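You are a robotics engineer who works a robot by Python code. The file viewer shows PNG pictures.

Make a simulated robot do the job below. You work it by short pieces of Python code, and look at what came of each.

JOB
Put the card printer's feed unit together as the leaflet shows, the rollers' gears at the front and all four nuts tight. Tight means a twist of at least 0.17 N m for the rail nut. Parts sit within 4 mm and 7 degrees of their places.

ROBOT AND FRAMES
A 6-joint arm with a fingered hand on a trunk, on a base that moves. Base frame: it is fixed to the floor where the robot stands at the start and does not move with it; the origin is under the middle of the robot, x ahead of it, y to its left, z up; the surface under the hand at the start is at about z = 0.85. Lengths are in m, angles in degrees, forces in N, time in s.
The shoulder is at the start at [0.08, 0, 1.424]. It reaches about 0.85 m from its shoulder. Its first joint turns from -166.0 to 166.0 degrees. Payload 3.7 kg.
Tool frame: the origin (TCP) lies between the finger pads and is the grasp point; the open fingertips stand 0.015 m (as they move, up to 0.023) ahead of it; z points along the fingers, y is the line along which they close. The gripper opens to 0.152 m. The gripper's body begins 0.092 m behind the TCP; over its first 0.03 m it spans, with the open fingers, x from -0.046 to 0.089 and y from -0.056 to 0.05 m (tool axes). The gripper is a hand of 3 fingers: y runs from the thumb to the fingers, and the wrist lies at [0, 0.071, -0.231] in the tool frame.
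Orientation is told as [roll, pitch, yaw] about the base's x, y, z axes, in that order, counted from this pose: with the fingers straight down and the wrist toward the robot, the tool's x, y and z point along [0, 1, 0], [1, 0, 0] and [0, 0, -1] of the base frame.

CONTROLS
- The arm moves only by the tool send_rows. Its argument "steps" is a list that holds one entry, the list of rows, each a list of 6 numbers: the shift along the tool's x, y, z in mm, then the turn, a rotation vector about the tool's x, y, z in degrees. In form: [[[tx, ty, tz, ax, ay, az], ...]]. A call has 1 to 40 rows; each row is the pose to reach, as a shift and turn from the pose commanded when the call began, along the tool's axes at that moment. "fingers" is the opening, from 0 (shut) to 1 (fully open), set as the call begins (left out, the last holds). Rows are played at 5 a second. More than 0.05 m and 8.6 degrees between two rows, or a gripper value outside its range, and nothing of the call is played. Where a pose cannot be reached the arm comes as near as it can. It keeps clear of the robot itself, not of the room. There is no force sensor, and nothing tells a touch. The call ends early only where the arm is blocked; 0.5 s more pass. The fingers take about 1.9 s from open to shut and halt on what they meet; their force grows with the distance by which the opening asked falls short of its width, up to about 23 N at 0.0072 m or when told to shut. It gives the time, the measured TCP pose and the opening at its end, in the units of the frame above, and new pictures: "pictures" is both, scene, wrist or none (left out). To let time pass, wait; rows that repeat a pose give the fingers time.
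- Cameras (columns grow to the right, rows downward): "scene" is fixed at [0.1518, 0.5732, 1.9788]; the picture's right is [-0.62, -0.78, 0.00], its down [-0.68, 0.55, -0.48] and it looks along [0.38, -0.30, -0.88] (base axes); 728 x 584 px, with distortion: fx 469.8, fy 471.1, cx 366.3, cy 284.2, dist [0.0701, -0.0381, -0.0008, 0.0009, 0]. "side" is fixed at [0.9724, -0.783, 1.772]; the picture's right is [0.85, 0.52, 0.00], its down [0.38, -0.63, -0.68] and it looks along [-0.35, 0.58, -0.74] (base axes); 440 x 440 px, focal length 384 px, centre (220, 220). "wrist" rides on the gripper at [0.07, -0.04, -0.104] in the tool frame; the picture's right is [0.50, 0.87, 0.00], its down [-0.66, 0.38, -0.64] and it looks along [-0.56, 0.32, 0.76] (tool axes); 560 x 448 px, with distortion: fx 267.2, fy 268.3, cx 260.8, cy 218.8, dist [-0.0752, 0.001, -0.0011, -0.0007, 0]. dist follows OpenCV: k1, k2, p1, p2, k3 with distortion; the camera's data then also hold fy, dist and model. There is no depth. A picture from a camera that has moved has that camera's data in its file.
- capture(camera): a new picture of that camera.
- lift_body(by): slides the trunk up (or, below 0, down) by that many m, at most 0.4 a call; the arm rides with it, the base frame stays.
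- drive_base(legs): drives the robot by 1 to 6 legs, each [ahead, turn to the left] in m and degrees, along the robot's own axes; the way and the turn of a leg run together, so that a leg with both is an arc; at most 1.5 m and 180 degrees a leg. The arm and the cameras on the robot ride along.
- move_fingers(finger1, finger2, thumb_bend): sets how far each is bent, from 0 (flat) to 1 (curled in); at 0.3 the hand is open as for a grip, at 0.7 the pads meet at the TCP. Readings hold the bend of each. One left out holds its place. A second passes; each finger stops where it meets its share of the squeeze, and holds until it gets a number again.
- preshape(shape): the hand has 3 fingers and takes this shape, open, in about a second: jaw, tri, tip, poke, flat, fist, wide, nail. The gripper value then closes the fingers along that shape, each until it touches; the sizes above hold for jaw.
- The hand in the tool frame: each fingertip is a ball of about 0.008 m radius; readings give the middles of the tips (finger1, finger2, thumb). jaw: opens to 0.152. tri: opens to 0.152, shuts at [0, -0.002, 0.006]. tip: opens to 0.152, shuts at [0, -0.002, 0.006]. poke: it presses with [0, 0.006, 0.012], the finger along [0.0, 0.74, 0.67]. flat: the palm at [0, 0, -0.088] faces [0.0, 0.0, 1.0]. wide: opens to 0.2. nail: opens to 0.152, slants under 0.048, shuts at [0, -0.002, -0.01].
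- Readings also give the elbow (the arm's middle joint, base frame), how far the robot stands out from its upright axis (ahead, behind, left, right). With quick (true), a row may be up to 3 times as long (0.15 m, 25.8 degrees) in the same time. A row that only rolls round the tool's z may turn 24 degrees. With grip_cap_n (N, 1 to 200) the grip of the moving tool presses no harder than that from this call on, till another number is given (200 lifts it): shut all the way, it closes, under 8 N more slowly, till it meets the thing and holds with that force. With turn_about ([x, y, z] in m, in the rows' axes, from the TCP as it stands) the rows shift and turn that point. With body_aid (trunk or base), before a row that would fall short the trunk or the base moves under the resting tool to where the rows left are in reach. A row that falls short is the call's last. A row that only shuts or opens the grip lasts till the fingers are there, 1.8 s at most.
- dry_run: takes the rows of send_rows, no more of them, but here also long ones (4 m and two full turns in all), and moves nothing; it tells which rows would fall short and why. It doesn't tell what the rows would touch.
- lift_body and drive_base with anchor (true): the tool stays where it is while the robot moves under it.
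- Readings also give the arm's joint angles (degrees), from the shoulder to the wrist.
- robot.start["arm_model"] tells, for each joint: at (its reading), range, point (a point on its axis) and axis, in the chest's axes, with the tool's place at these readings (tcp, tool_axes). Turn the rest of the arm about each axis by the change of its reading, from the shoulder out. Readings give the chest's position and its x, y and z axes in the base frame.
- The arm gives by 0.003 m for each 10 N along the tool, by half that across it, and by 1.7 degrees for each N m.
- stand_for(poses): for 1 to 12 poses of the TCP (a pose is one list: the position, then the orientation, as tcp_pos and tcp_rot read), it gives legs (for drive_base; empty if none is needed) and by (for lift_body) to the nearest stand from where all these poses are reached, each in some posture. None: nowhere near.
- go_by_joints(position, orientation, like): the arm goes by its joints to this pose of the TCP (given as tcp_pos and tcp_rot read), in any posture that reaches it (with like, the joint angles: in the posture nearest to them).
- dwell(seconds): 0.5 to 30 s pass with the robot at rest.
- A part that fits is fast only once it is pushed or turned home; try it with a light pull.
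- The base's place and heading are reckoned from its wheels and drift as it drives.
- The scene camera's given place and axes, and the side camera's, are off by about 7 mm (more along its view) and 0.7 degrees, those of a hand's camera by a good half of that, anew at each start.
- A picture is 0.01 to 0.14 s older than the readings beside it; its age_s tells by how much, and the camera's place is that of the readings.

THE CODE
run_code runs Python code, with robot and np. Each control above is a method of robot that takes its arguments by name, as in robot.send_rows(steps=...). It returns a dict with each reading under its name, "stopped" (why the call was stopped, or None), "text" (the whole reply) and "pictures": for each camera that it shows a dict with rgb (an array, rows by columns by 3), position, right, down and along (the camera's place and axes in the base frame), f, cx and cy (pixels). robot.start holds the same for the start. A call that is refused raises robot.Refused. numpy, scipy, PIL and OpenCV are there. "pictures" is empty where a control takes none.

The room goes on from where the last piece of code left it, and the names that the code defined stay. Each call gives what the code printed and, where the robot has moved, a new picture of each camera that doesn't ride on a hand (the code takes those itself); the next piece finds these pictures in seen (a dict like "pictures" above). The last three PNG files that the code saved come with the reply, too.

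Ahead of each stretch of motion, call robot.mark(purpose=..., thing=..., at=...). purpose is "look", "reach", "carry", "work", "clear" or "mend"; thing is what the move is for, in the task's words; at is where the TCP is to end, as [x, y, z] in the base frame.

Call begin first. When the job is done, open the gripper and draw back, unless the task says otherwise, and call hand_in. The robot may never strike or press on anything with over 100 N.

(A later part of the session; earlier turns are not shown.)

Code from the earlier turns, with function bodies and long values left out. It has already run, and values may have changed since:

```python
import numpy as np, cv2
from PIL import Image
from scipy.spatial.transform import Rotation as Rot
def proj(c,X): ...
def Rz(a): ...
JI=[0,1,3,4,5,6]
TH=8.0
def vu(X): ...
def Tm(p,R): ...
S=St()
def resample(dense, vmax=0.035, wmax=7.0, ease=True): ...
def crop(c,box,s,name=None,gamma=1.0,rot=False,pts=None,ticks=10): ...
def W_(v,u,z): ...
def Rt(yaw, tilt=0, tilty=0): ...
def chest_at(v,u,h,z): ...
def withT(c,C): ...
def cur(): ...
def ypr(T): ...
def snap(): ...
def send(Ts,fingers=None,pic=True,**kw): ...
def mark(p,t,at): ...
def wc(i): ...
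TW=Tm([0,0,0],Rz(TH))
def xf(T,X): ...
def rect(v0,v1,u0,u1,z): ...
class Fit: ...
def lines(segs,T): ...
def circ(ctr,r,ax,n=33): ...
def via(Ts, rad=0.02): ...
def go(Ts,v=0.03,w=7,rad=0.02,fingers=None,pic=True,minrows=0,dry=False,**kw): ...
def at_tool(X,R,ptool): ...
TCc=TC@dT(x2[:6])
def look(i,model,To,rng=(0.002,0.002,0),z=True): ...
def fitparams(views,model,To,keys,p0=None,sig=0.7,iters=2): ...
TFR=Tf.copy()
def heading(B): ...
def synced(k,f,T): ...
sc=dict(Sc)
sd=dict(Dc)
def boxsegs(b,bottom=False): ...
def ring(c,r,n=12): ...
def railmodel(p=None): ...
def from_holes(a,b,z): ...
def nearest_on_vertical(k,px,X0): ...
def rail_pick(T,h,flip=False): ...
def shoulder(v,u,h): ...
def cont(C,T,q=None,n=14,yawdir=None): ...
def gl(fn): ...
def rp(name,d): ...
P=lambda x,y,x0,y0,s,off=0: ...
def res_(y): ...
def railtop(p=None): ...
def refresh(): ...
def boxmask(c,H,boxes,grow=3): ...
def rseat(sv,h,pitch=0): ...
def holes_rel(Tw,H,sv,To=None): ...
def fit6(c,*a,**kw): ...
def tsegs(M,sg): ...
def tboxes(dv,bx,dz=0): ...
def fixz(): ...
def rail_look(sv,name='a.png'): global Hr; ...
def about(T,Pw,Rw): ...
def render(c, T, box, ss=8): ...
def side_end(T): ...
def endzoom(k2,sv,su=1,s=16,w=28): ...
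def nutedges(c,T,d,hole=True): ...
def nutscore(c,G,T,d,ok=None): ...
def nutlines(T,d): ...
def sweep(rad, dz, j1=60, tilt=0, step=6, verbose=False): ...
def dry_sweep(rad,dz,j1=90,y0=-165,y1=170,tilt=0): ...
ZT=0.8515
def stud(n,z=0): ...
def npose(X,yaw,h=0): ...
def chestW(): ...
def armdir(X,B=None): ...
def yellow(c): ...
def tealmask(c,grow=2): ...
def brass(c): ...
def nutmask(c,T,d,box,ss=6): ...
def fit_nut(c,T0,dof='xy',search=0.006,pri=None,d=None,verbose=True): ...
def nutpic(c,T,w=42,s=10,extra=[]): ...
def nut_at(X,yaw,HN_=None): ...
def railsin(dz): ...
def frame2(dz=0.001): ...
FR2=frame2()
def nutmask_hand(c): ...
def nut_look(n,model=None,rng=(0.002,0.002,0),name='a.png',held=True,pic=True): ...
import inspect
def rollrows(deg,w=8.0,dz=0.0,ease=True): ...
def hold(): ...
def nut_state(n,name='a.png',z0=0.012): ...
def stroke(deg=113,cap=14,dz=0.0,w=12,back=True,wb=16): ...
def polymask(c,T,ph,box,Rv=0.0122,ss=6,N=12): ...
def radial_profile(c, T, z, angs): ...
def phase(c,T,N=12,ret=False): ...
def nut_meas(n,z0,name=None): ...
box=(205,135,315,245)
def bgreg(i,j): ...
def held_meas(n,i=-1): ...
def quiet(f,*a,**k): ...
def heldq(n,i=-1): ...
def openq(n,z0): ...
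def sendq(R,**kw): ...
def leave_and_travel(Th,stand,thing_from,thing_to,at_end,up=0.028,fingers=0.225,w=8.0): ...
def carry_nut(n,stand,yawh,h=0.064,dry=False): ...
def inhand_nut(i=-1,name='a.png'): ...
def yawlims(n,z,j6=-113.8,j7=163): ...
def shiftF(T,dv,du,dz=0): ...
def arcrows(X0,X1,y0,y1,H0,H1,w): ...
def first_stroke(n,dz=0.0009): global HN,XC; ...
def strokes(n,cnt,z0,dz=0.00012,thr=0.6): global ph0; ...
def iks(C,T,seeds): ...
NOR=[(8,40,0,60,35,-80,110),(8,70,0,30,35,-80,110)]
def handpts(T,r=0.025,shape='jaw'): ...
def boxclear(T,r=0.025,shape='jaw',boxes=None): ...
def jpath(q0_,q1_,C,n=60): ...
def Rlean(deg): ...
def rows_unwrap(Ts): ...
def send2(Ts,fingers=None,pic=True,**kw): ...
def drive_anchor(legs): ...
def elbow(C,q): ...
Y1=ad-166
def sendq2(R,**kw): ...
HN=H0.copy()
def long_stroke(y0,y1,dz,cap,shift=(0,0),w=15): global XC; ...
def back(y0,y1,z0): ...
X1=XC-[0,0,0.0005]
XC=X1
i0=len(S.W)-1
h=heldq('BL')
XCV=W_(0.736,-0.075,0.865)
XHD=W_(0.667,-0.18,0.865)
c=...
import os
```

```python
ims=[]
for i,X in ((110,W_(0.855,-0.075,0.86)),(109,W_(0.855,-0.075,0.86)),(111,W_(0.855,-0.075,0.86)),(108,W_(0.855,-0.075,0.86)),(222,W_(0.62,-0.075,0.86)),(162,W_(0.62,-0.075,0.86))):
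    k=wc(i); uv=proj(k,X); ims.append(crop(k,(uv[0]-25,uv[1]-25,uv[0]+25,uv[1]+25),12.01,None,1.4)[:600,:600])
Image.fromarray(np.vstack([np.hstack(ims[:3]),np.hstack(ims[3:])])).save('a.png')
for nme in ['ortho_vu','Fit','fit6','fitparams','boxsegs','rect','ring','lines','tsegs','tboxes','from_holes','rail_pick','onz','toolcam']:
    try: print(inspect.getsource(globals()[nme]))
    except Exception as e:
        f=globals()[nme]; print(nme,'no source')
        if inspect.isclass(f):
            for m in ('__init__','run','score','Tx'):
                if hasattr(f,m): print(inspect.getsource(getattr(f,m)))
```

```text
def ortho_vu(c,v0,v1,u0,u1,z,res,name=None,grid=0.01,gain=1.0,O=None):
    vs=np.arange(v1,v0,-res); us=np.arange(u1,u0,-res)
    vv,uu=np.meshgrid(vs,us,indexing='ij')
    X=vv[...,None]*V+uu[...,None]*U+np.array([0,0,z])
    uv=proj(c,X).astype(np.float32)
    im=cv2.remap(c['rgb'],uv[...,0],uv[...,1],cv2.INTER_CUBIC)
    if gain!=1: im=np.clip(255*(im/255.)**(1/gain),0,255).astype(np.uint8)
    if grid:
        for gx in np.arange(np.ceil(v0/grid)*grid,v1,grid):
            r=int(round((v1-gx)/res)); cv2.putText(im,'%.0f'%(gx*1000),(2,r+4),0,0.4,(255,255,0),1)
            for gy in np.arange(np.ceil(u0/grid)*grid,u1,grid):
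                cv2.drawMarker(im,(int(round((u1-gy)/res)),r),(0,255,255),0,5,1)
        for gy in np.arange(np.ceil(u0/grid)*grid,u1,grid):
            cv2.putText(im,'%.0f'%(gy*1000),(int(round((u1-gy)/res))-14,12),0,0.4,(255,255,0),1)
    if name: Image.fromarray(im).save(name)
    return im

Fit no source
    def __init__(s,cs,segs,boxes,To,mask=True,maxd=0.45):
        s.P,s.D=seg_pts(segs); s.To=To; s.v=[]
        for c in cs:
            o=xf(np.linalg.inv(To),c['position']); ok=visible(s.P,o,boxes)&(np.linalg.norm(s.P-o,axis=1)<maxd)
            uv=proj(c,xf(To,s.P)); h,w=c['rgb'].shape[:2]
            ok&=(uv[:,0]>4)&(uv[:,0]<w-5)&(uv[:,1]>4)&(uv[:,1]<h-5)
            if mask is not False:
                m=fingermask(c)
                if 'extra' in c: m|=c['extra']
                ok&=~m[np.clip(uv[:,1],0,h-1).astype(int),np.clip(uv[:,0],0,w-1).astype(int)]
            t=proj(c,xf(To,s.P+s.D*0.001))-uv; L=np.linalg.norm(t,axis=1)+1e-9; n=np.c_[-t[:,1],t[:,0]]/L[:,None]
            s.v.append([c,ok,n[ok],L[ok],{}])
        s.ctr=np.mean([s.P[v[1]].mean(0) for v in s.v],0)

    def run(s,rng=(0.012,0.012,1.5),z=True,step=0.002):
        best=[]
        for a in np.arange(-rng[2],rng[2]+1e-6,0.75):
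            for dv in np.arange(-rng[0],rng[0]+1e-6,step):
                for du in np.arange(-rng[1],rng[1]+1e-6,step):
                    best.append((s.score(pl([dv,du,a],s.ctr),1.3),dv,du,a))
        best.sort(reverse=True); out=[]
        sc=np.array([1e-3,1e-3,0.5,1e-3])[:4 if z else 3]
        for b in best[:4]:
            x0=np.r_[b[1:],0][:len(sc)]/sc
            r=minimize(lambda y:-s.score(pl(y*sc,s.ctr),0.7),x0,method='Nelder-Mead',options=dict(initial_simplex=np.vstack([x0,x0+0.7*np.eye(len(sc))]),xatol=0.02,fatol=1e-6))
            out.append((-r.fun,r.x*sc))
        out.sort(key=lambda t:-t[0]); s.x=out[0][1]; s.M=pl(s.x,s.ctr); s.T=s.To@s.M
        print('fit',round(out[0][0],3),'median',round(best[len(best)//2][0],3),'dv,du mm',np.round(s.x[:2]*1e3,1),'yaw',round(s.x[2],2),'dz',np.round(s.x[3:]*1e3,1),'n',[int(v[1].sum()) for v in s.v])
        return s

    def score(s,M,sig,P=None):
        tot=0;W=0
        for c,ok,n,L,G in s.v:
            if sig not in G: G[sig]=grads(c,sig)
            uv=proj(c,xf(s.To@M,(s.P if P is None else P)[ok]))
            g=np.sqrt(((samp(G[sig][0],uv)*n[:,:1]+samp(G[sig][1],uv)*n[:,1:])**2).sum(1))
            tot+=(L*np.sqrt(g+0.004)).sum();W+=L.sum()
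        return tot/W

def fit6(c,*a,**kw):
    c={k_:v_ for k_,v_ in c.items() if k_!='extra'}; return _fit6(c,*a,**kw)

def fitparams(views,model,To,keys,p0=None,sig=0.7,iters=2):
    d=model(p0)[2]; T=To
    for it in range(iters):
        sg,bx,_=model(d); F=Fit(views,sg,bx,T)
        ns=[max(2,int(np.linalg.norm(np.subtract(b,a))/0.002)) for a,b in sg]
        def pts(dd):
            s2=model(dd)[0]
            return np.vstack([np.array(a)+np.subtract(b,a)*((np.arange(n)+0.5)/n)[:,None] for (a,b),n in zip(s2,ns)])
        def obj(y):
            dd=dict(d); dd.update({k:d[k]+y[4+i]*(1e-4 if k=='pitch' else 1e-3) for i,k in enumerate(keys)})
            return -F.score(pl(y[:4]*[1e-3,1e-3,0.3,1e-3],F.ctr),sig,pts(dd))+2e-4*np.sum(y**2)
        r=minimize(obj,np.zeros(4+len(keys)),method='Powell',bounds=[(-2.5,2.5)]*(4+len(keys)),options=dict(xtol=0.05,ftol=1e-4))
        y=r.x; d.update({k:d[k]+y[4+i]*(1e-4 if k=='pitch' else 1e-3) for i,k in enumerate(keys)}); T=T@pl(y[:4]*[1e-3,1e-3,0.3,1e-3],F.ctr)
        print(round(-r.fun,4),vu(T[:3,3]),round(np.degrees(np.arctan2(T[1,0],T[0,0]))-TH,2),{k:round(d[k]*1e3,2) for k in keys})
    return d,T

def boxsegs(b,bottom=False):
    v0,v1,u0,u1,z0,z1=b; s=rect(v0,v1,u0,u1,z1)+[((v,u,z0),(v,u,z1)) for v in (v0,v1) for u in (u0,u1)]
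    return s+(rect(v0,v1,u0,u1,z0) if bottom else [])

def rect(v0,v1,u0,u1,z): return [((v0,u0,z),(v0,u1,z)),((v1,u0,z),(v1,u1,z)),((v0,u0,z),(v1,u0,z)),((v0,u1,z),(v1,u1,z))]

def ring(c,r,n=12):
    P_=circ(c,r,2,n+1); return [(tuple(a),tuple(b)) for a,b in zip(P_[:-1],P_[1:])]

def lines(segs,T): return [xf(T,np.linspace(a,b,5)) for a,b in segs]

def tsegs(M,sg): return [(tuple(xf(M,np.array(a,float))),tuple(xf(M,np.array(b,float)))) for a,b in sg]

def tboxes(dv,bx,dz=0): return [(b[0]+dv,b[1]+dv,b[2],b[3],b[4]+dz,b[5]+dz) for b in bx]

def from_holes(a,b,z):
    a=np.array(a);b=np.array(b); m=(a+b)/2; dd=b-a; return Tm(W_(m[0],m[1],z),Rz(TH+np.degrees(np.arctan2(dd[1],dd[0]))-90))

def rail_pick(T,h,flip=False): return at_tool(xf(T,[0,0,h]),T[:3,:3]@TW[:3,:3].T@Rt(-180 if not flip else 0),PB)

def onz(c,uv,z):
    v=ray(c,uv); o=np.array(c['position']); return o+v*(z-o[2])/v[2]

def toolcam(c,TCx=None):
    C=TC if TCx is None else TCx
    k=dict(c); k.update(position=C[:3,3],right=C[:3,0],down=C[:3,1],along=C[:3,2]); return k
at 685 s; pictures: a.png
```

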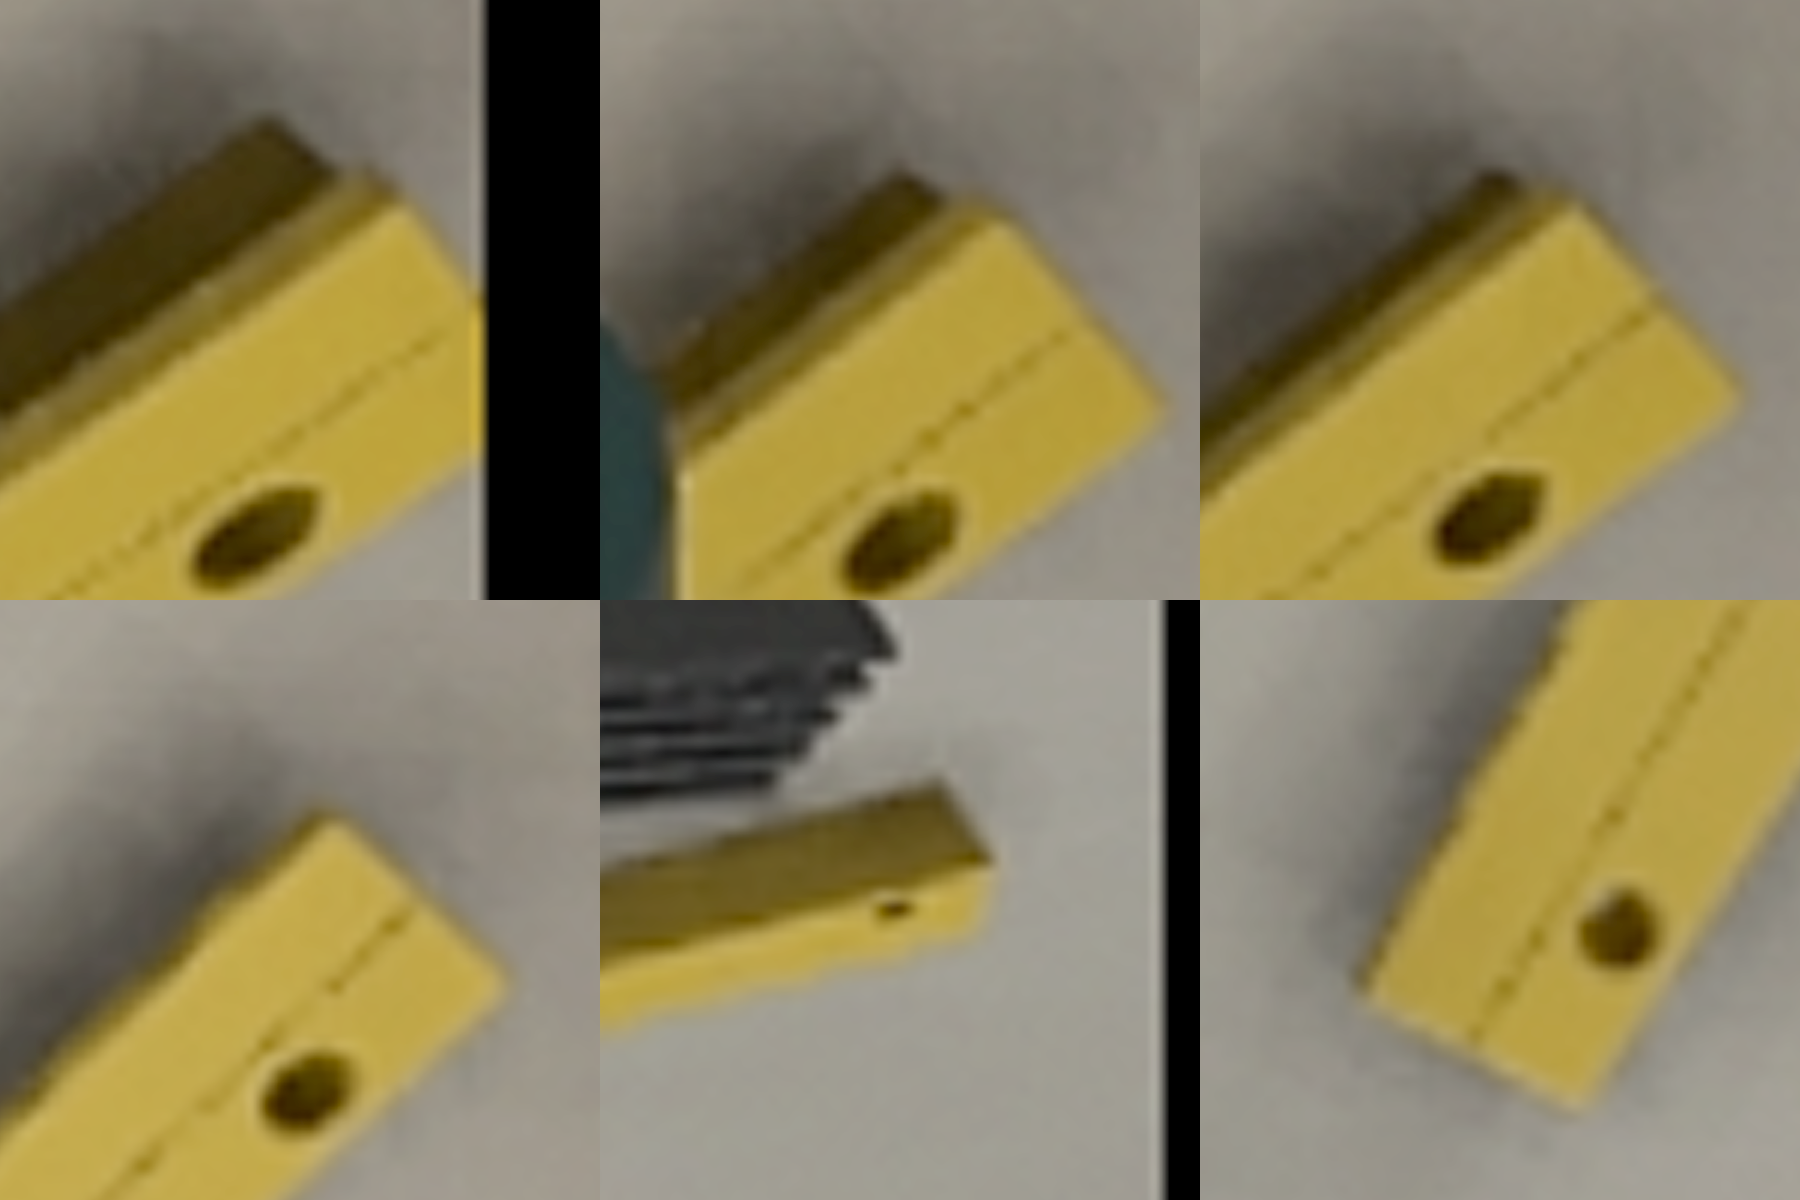

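```python
def cover(p=None):
    d=dict(a=0.005,b=0.005,w=0.015,L=0.125,H=0.0135,t=0.003,hy=0.112,hr=0.0028); d.update(p or {})
    a,b,w,L,H,t,hy,hr=[d[k_] for k_ in ('a','b','w','L','H','t','hy','hr')]
    bx=[(-a,b,-L,L,0,H),(b,w,-L,L,H-t,H)]
    sg=rect(-a,w,-L,L,H)+[((-a,-L,0),(-a,L,0)),((b,-L,0),(b,L,0)),((w,-L,H-t),(w,L,H-t))]
    for s in (-1,1):
        sg+=[((-a,s*L,0),(-a,s*L,H)),((b,s*L,0),(b,s*L,H-t)),((w,s*L,H-t),(w,s*L,H)),((-a,s*L,0),(b,s*L,0)),((b,s*L,H-t),(w,s*L,H-t))]+ring((0,s*hy,H),hr,8)
    return sg,bx,d
TCV=from_holes((0.848,-0.082),(0.624,-0.081),ZT)
views=[wc(i) for i in (108,109,110,111)]
for v_ in views: v_.pop('extra',None)
sg,bx,dC=cover(); F=Fit(views,sg,bx,TCV).run((0.004,0.004,0.75)); TCV=F.T
dC,TCV=fitparams(views,cover,TCV,['a','b','w','L','H','t','hr'],dC,iters=3)
CV=cover(dC); ims=[]
for i,y in ((110,-0.117),(109,-0.117),(108,-0.117),(110,0.112),(108,0.112),(162,0.112)):
    k=wc(i); uv=proj(k,xf(TCV,[0.005,y,0.01])); ims.append(crop(k,(uv[0]-25,uv[1]-25,uv[0]+25,uv[1]+25),12.01,None,1.4,pts=lines(CV[0],TCV))[:600,:600])
Image.fromarray(np.vstack([np.hstack(ims[:3]),np.hstack(ims[3:])])).save('a.png')
```

```text
fit 0.498 median 0.341 dv,du mm [-4.4  0.7] yaw 0.2 dz [-3.4] n [186, 194, 203, 219]
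0.5246 [ 0.7356 -0.0858  0.8482] 90.08 {'a': np.float64(4.17), 'b': np.float64(4.18), 'w': np.float64(15.1), 'L': np.float64(124.33), 'H': np.float64(13.44), 't': np.float64(2.05), 'hr': np.float64(2.78)}
0.531 [ 0.7357 -0.0857  0.8481] 89.92 {'a': np.float64(4.32), 'b': np.float64(4.05), 'w': np.float64(15.11), 'L': np.float64(124.22), 'H': np.float64(13.41), 't': np.float64(0.0), 'hr': np.float64(2.78)}
0.5348 [ 0.7357 -0.0857  0.8481] 89.9 {'a': np.float64(4.38), 'b': np.float64(4.09), 'w': np.float64(15.11), 'L': np.float64(124.22), 'H': np.float64(13.42), 't': np.float64(-0.03), 'hr': np.float64(2.78)}
at 685 s; pictures: a.png
```

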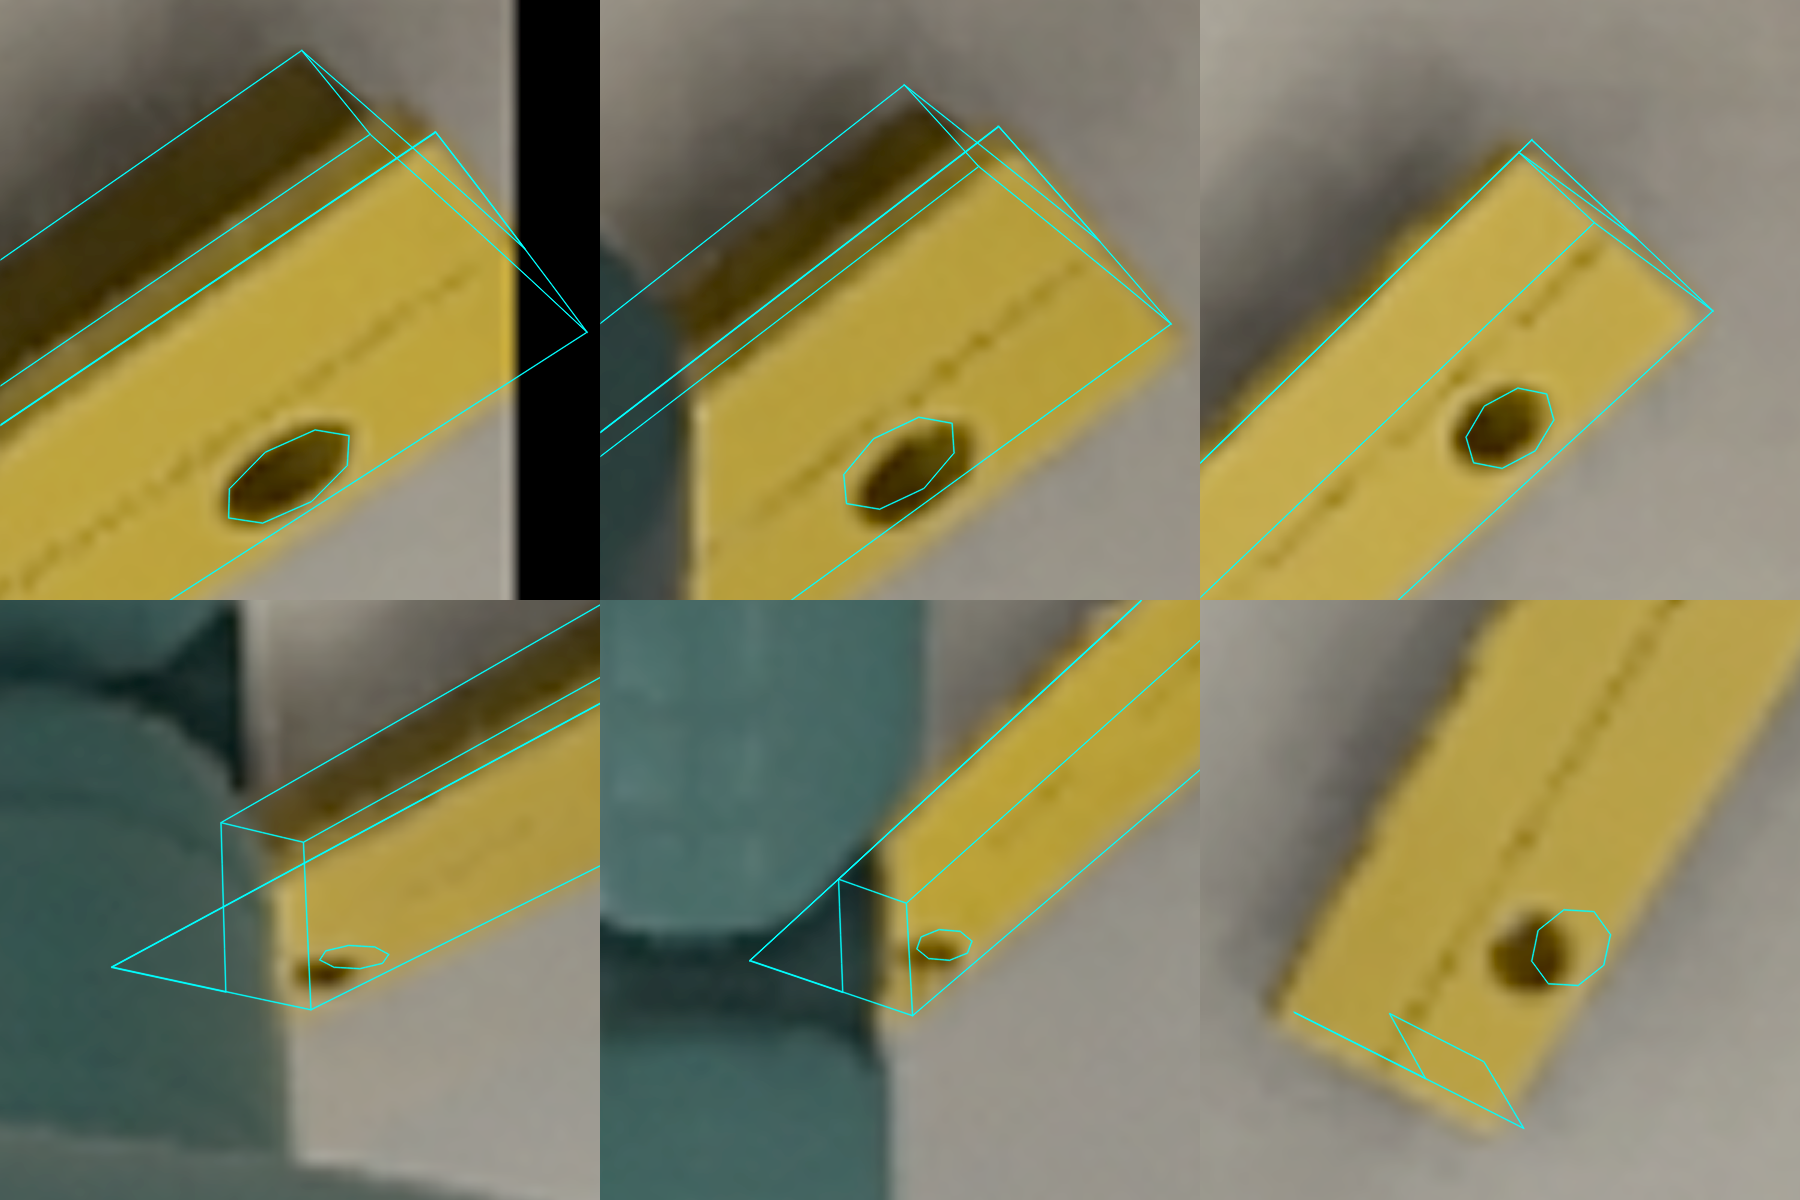

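```python
ims=[];KS={}
for i,s in ((227,1),(226,1),(141,1),(155,1),(163,-1),(164,-1),(217,-1),(195,-1)):
    k,f=quiet(look,i,FR2,TFR,(0.004,0.004,0.75)); k2=synced(k,f,TFR); KS[i]=k2; P0=np.array([-0.061,s*0.112,0])
    uv=proj(k2,xf(TFR,P0+[0,0,0.005])); L=[xf(TFR,circ(P0+[0,0,z],0.002,2)) for z in (0,0.011)]
    a=crop(k2,(uv[0]-20,uv[1]-20,uv[0]+20,uv[1]+20),12.01,None,1.8,pts=L)[:480,:480].copy(); cv2.putText(a,str(i),(5,20),0,0.7,(255,255,0),2); ims.append(a)
Image.fromarray(np.vstack([np.hstack(ims[:4]),np.hstack(ims[4:])])).save('a.png')
ims=[]
for i in (124,126,162,194):
    k=wc(i); uv=proj(k,XHD); ims.append(crop(k,(uv[0]-75,uv[1]-60,uv[0]+75,uv[1]+60),6.01,None,2.0)[:720,:900])
Image.fromarray(np.vstack([np.hstack(ims[:2]),np.hstack(ims[2:])])).save('b.png')
```

```text
at 685 s; pictures: a.png, b.png
```

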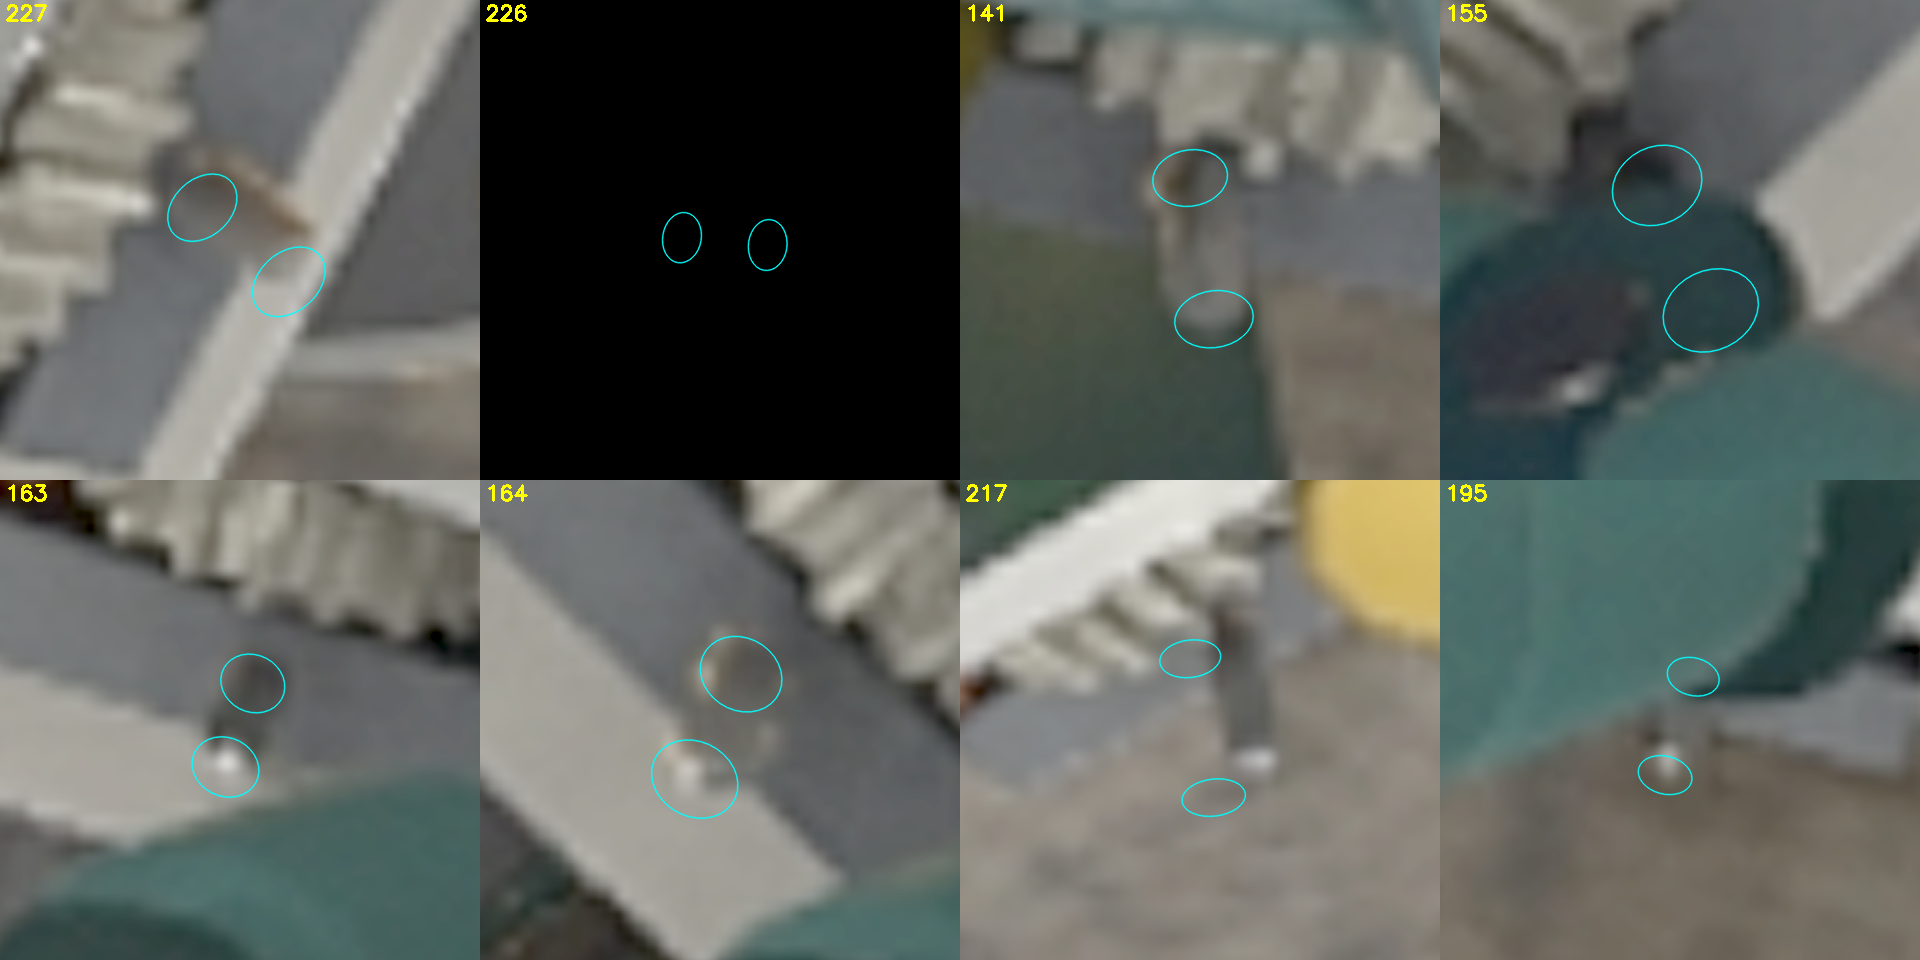

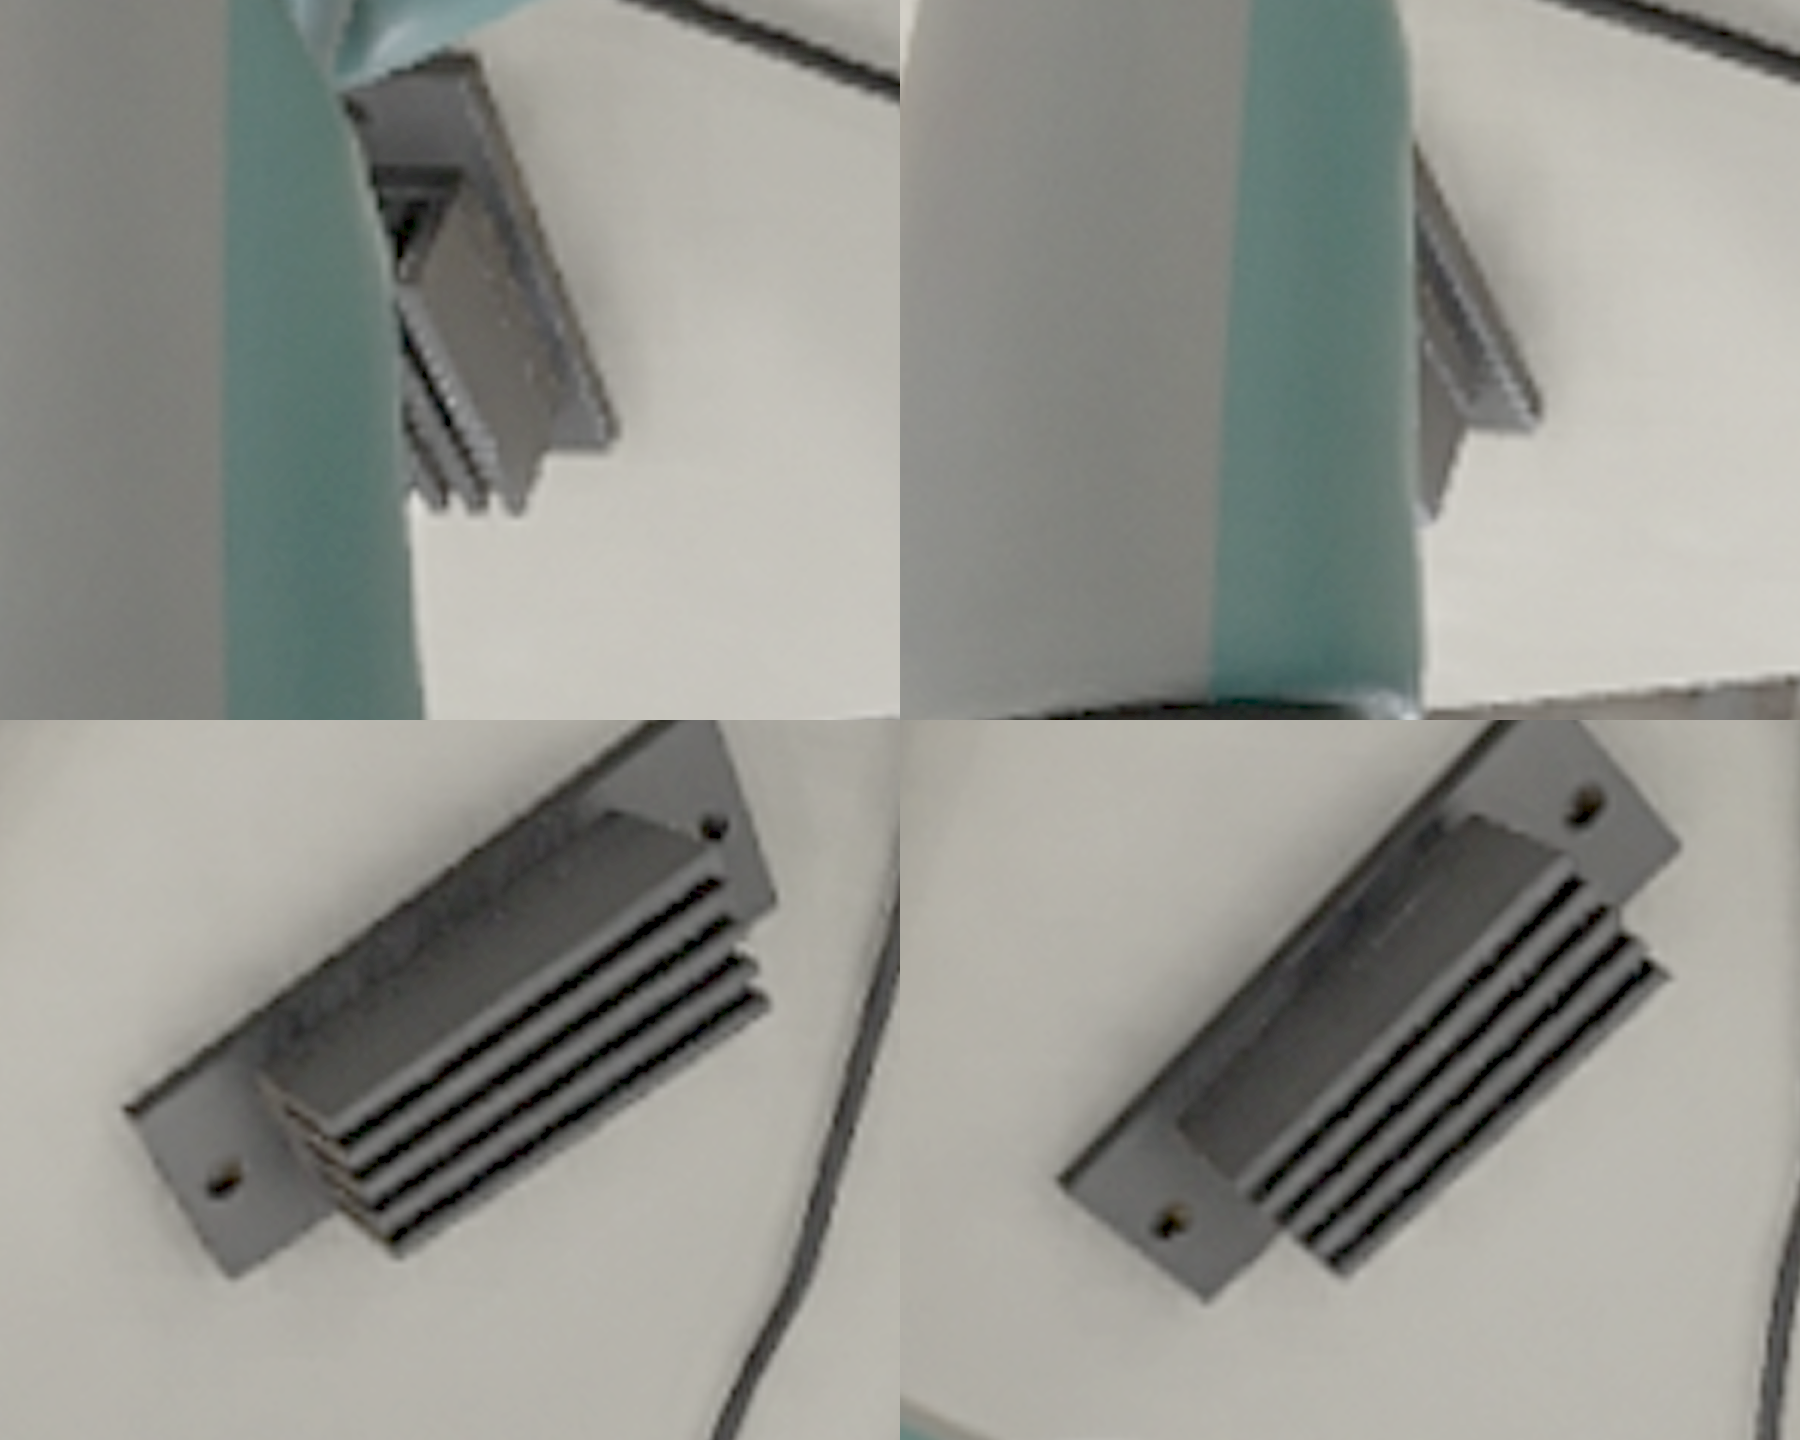

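```python
FY=-1.16
def P_cover():
    return [npose(W_(0.736,-0.075,ZT+0.011),-90),npose(W_(0.736,-0.075,ZT+0.075),-90),npose(xf(TFR,[-0.051,0,0.07]),-180+FY),npose(xf(TFR,[-0.051,0,0.016]),-180+FY)]
def P_head():
    return [npose(W_(0.667,-0.18,ZT+0.016),-107),npose(W_(0.667,-0.18,ZT+0.07),-107),npose(xf(TFR,[0,0.07,0.078]),-108),npose(xf(TFR,[0,0,0.05]),-90+FY),npose(xf(TFR,[0,0,0.025]),-90+FY)]
def margin(C,Ts):
    m=99; Q=[]
    for T in Ts:
        q,e=iks(C,T,NOR[:1]); Q.append(np.round(q[JI]).astype(int).tolist())
        if e>3e-4: return -1-e*100,Q
        m=min(m,q[3]-20,(q[5]+115)*3,170-abs(q[6]))
    return m,Q
for st in ((0.2,-0.38,90),(0.2,-0.42,90),(0.2,-0.46,90),(0.19,-0.38,65),(0.2,-0.42,55),(0.2,-0.45,45)):
    print(st,'cover',[(zc,round(margin(chest_at(*st,zc),P_cover())[0])) for zc in (1.24,1.28,1.32,1.36,1.40)],'head',[(zc,round(margin(chest_at(*st,zc),P_head())[0])) for zc in (1.32,1.36,1.40,1.44,1.4775)])
```

```text
(0.2, -0.38, 90) cover [(1.24, -2), (1.28, 13), (1.32, 11), (1.36, -2), (1.4, -4)] head [(1.32, -10), (1.36, -7), (1.4, -4), (1.44, 3), (1.4775, -1)]
(0.2, -0.42, 90) cover [(1.24, -4), (1.28, 6), (1.32, -4), (1.36, -3), (1.4, -5)] head [(1.32, -10), (1.36, -7), (1.4, -4), (1.44, -2), (1.4775, 13)]
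(0.2, -0.46, 90) cover [(1.24, -6), (1.28, -3), (1.32, -3), (1.36, -5), (1.4, -7)] head [(1.32, -9), (1.36, -6), (1.4, -3), (1.44, -3), (1.4775, 12)]
(0.19, -0.38, 65) cover [(1.24, -4), (1.28, 3), (1.32, 18), (1.36, 14), (1.4, -2)] head [(1.32, -12), (1.36, -9), (1.4, -6), (1.44, -2), (1.4775, 10)]
(0.2, -0.42, 55) cover [(1.24, -9), (1.28, -4), (1.32, 11), (1.36, 17), (1.4, -2)] head [(1.32, -14), (1.36, -11), (1.4, -7), (1.44, -3), (1.4775, -3)]
(0.2, -0.45, 45) cover [(1.24, -12), (1.28, -6), (1.32, 5), (1.36, 12), (1.4, -2)] head [(1.32, -13), (1.36, -10), (1.4, -7), (1.44, -3), (1.4775, -4)]
at 685 s; pictures: none, as the robot has not moved
```

```python
dC=dict(a=0.005,b=0.005,w=0.0147,L=0.124,H=0.013,t=0.0023,hy=0.112,hr=0.0028); CV=cover(dC)
TCV=from_holes((0.8476,-0.0845),(0.6236,-0.0845),ZT)
RCV=np.array([[0,-1.,0],[-1,0,0],[0,0,-1]]).T   # columns: tool axes in cover frame for yaw -180
print(np.round(TW[:3,:3].T@Rt(-180),2))
def cover_grip(T,yo,h=0.012,yc=-0.0059):
    return at_tool(xf(T,[0.00485,yo,h]),T[:3,:3]@TW[:3,:3].T@Rt(-180),[0,yc,0.0062])
TCF=TFR@Tm([-0.0605,0,0],np.eye(3))
for yo in (0.016,-0.016):
    T=cover_grip(TCF@Tm([0,0,0.016],np.eye(3)),yo); k=withT(S.W[-1],T@TCc)
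    print(yo,vu(T[:3,3]),ypr(T),[np.round(proj(k,xf(TCF,[0,s*0.112,z]))) for s in (1,-1) for z in (0.010,0.029)])
    print('   pick',vu(cover_grip(TCV,yo)[:3,3]),ypr(cover_grip(TCV,yo)))
Tm_=npose(W_(0.67,-0.2,1.115),-105)
for st in ((0.1316,-0.507,5.3),(0.17,-0.495,40),(0.198,-0.435,90),(0.198,-0.395,90)):
    q,e=iks(chest_at(*st,1.4775),Tm_,NOR); print(st,np.round(q[JI]),round(e,4))
for zc in (1.28,1.29,1.30,1.31): print(zc,margin(chest_at(0.198,-0.395,90,zc),[cover_grip(TCV,0.016),cover_grip(TCV,0.016,0.07),cover_grip(TCF,0.016,0.075),cover_grip(TCF,0.016)]))
```

```text
[[-0. -1.  0.]
 [-1.  0.  0.]
 [ 0.  0. -1.]]
0.016 [ 0.5474 -0.5593  0.9364] [   0.      0.   -181.16] [array([198., 272.]), array([193., 293.]), array([439., -83.]), array([467., -90.])]
   pick [ 0.7196 -0.0856  0.8697] [  0.   0. -90.]
-0.016 [ 0.5468 -0.5913  0.9364] [   0.      0.   -181.16] [array([184., 293.]), array([179., 313.]), array([383.,  -3.]), array([404.,  -3.])]
   pick [ 0.7516 -0.0856  0.8697] [  0.   0. -90.]
(0.1316, -0.507, 5.3) [-22.  42.  79.  28. -91. 141.] 0.0
(0.17, -0.495, 40) [ 17.  35.  92.  31. -99. 141.] 0.0
(0.198, -0.435, 90) [  79.   36.   90.   36. -103.  132.] 0.0
(0.198, -0.395, 90) [  84.   36.   92.   39. -106.  129.] 0.0
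1.28 (np.float64(2.4063291680165975), [[73, 49, 52, 38, -88, 110], [73, 51, 60, 38, -96, 116], [131, 31, 118, 27, -114, 159], [131, 23, 114, 25, -104, 154]])
1.29 (np.float64(7.23764559986661), [[73, 49, 50, 38, -86, 109], [73, 51, 59, 38, -95, 115], [131, 30, 118, 27, -113, 158], [131, 22, 113, 25, -102, 153]])
1.3 (np.float64(12.165336500216043), [[73, 49, 48, 38, -85, 107], [73, 50, 58, 38, -93, 114], [131, 29, 117, 26, -111, 157], [131, 21, 113, 25, -100, 152]])
1.31 (np.float64(13.542561072952708), [[73, 49, 45, 38, -83, 106], [73, 50, 56, 38, -92, 113], [131, 27, 117, 26, -109, 156], [131, 20, 112, 25, -98, 151]])
at 685 s; pictures: none, as the robot has not moved
```

```python
YO=-0.02
T1=cur(); T1[2,3]+=0.04
Tm_=npose(W_(0.67,-0.2,1.11),-105)
mark('clear','rail nut',T1[:3,3])
send(hold()+resample(via([T1]),0.025,7),fingers=0.315,pic=False)
mark('reach','gear cover',cover_grip(TCV,YO)[:3,3])
go([Tm_],v=0.04,w=7,pic=True)
h0=heading(S.B)-TH; b=vu(S.B[:3,3]); rho=(0.197-b[0])/(1-np.sin(np.radians(h0))); ue=b[1]+rho*np.cos(np.radians(h0))
legs=[[rho*np.radians(90-h0),90-h0],[-0.395-ue,0]]; print(legs)
```

```text
t 686.9 stop None open 0.0485 bend [0.58, 0.57, 0.57] q [-0.8, 13.3, 0.0, 94.5, 11.3, -69.0, 162.9] trunk [-0.836, 0.004]
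ik worst 0.0000 min [-22.  15.  78.  12. -90. 140.] max [ -2.  42.  95.  28. -70. 161.] end [-22.  42.  78.  28. -90. 140.]
t 689.3 stop None open 0.0485 bend [0.58, 0.57, 0.57] q [-22.3, 41.6, 0.0, 79.5, 28.3, -91.2, 141.0] trunk [-0.836, 0.004]
pic 241 cmd [ 0.67   -0.2     1.1162] [   0.    0. -105.] | cam [-0.4, -1.2, 2.1] [0.05, -0.03, -0.12] fk [-1.7, -1.7, 4.3] [0.13, -0.03, -0.11] tcp [-1.3, -2.0, 1.9]
[[np.float64(0.10649566473945979), np.float64(84.73076304261265)], [np.float64(0.04059089673876504), 0]]
at 689 s; pictures: scene, side
```

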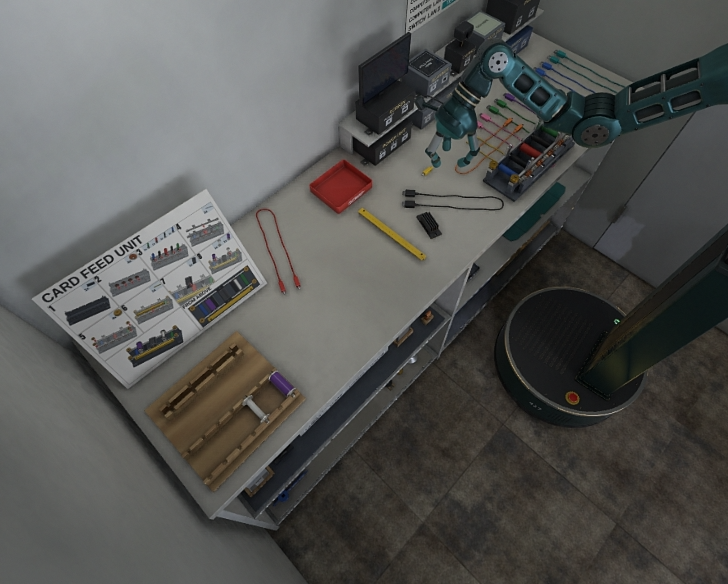

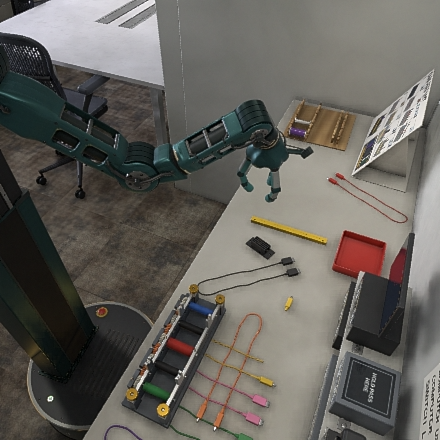

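```python
i0=len(S.W)-1; bias=np.linalg.inv(S.rel)@(np.linalg.inv(S.B)@wc(i0)['Tw'])
drive_anchor(legs); c=snap()
p=(c['relcam'][:3,3]+c['relfk'][:3,3])/2-[0,0,0.003]; R_=Rot.from_matrix([c['relcam'][:3,:3],c['relfk'][:3,:3]]).mean().as_matrix()
S.rel=Tm(p,R_); c['relcmd']=S.rel.copy()
Tw0=wc(i0)['Tw']; Tw1=wc(-1)['Tw']
ang=np.degrees(Rot.from_matrix(Tw0[:3,:3]@Tw1[:3,:3].T).as_rotvec()[2]); M=Tm([0,0,0],Rz(ang)); M[:2,3]=(Tw0[:3,3]-M[:3,:3]@Tw1[:3,3])[:2]
S.B=M@S.B; S.Bep[S.ep]=S.B; print(ang,vu(S.B[:3,3]),heading(S.B)-TH,vu(cur()[:3,3]),ypr(cur()))
k,f=look(i0,CV,TCV,(0.008,0.008,0.75),z=False); T_a=f.T
k,f=look(-1,CV,TCV,(0.008,0.008,0.75),z=False); print(vu(T_a[:3,3]),vu(f.T[:3,3]))
crop(k,(0,0,560,448),3,'a.png',1.4,pts=lines(CV[0],f.T)+lines(FR2[0],TFR));
```

```text
t 702.9 stop None open 0.0485 bend [0.58, 0.57, 0.57] q [84.4, 35.4, 0.0, 92.1, 38.9, -106.5, 129.4] trunk [-0.836, 0.004]
base [ 0.1984 -0.3952  0.    ] 87.6 [0.239, -0.3228, 99.6]
pic 242 cmd [ 0.67   -0.2     1.1162] [   0.    0. -105.] | cam [-21.8, -8.7, 2.3] [0.09, -0.12, -2.58] fk [-21.6, -8.6, 4.7] [0.0, -0.11, -2.66] tcp [-21.0, -9.0, 2.0]
2.5045878710302265 [ 0.1981 -0.395   0.    ] 90.10585100411923 [ 0.6694 -0.201   1.1167] [  -0.07    0.1  -105.12]
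fit 0.559 median 0.297 dv,du mm [2.4 1.2] yaw -0.38 dz [] n [198]
fit 0.557 median 0.274 dv,du mm [3.7 1.3] yaw -0.18 dz [] n [197]
[ 0.7344 -0.0826  0.8515] [ 0.7343 -0.081   0.8515]
at 703 s; pictures: scene, side, a.png
```

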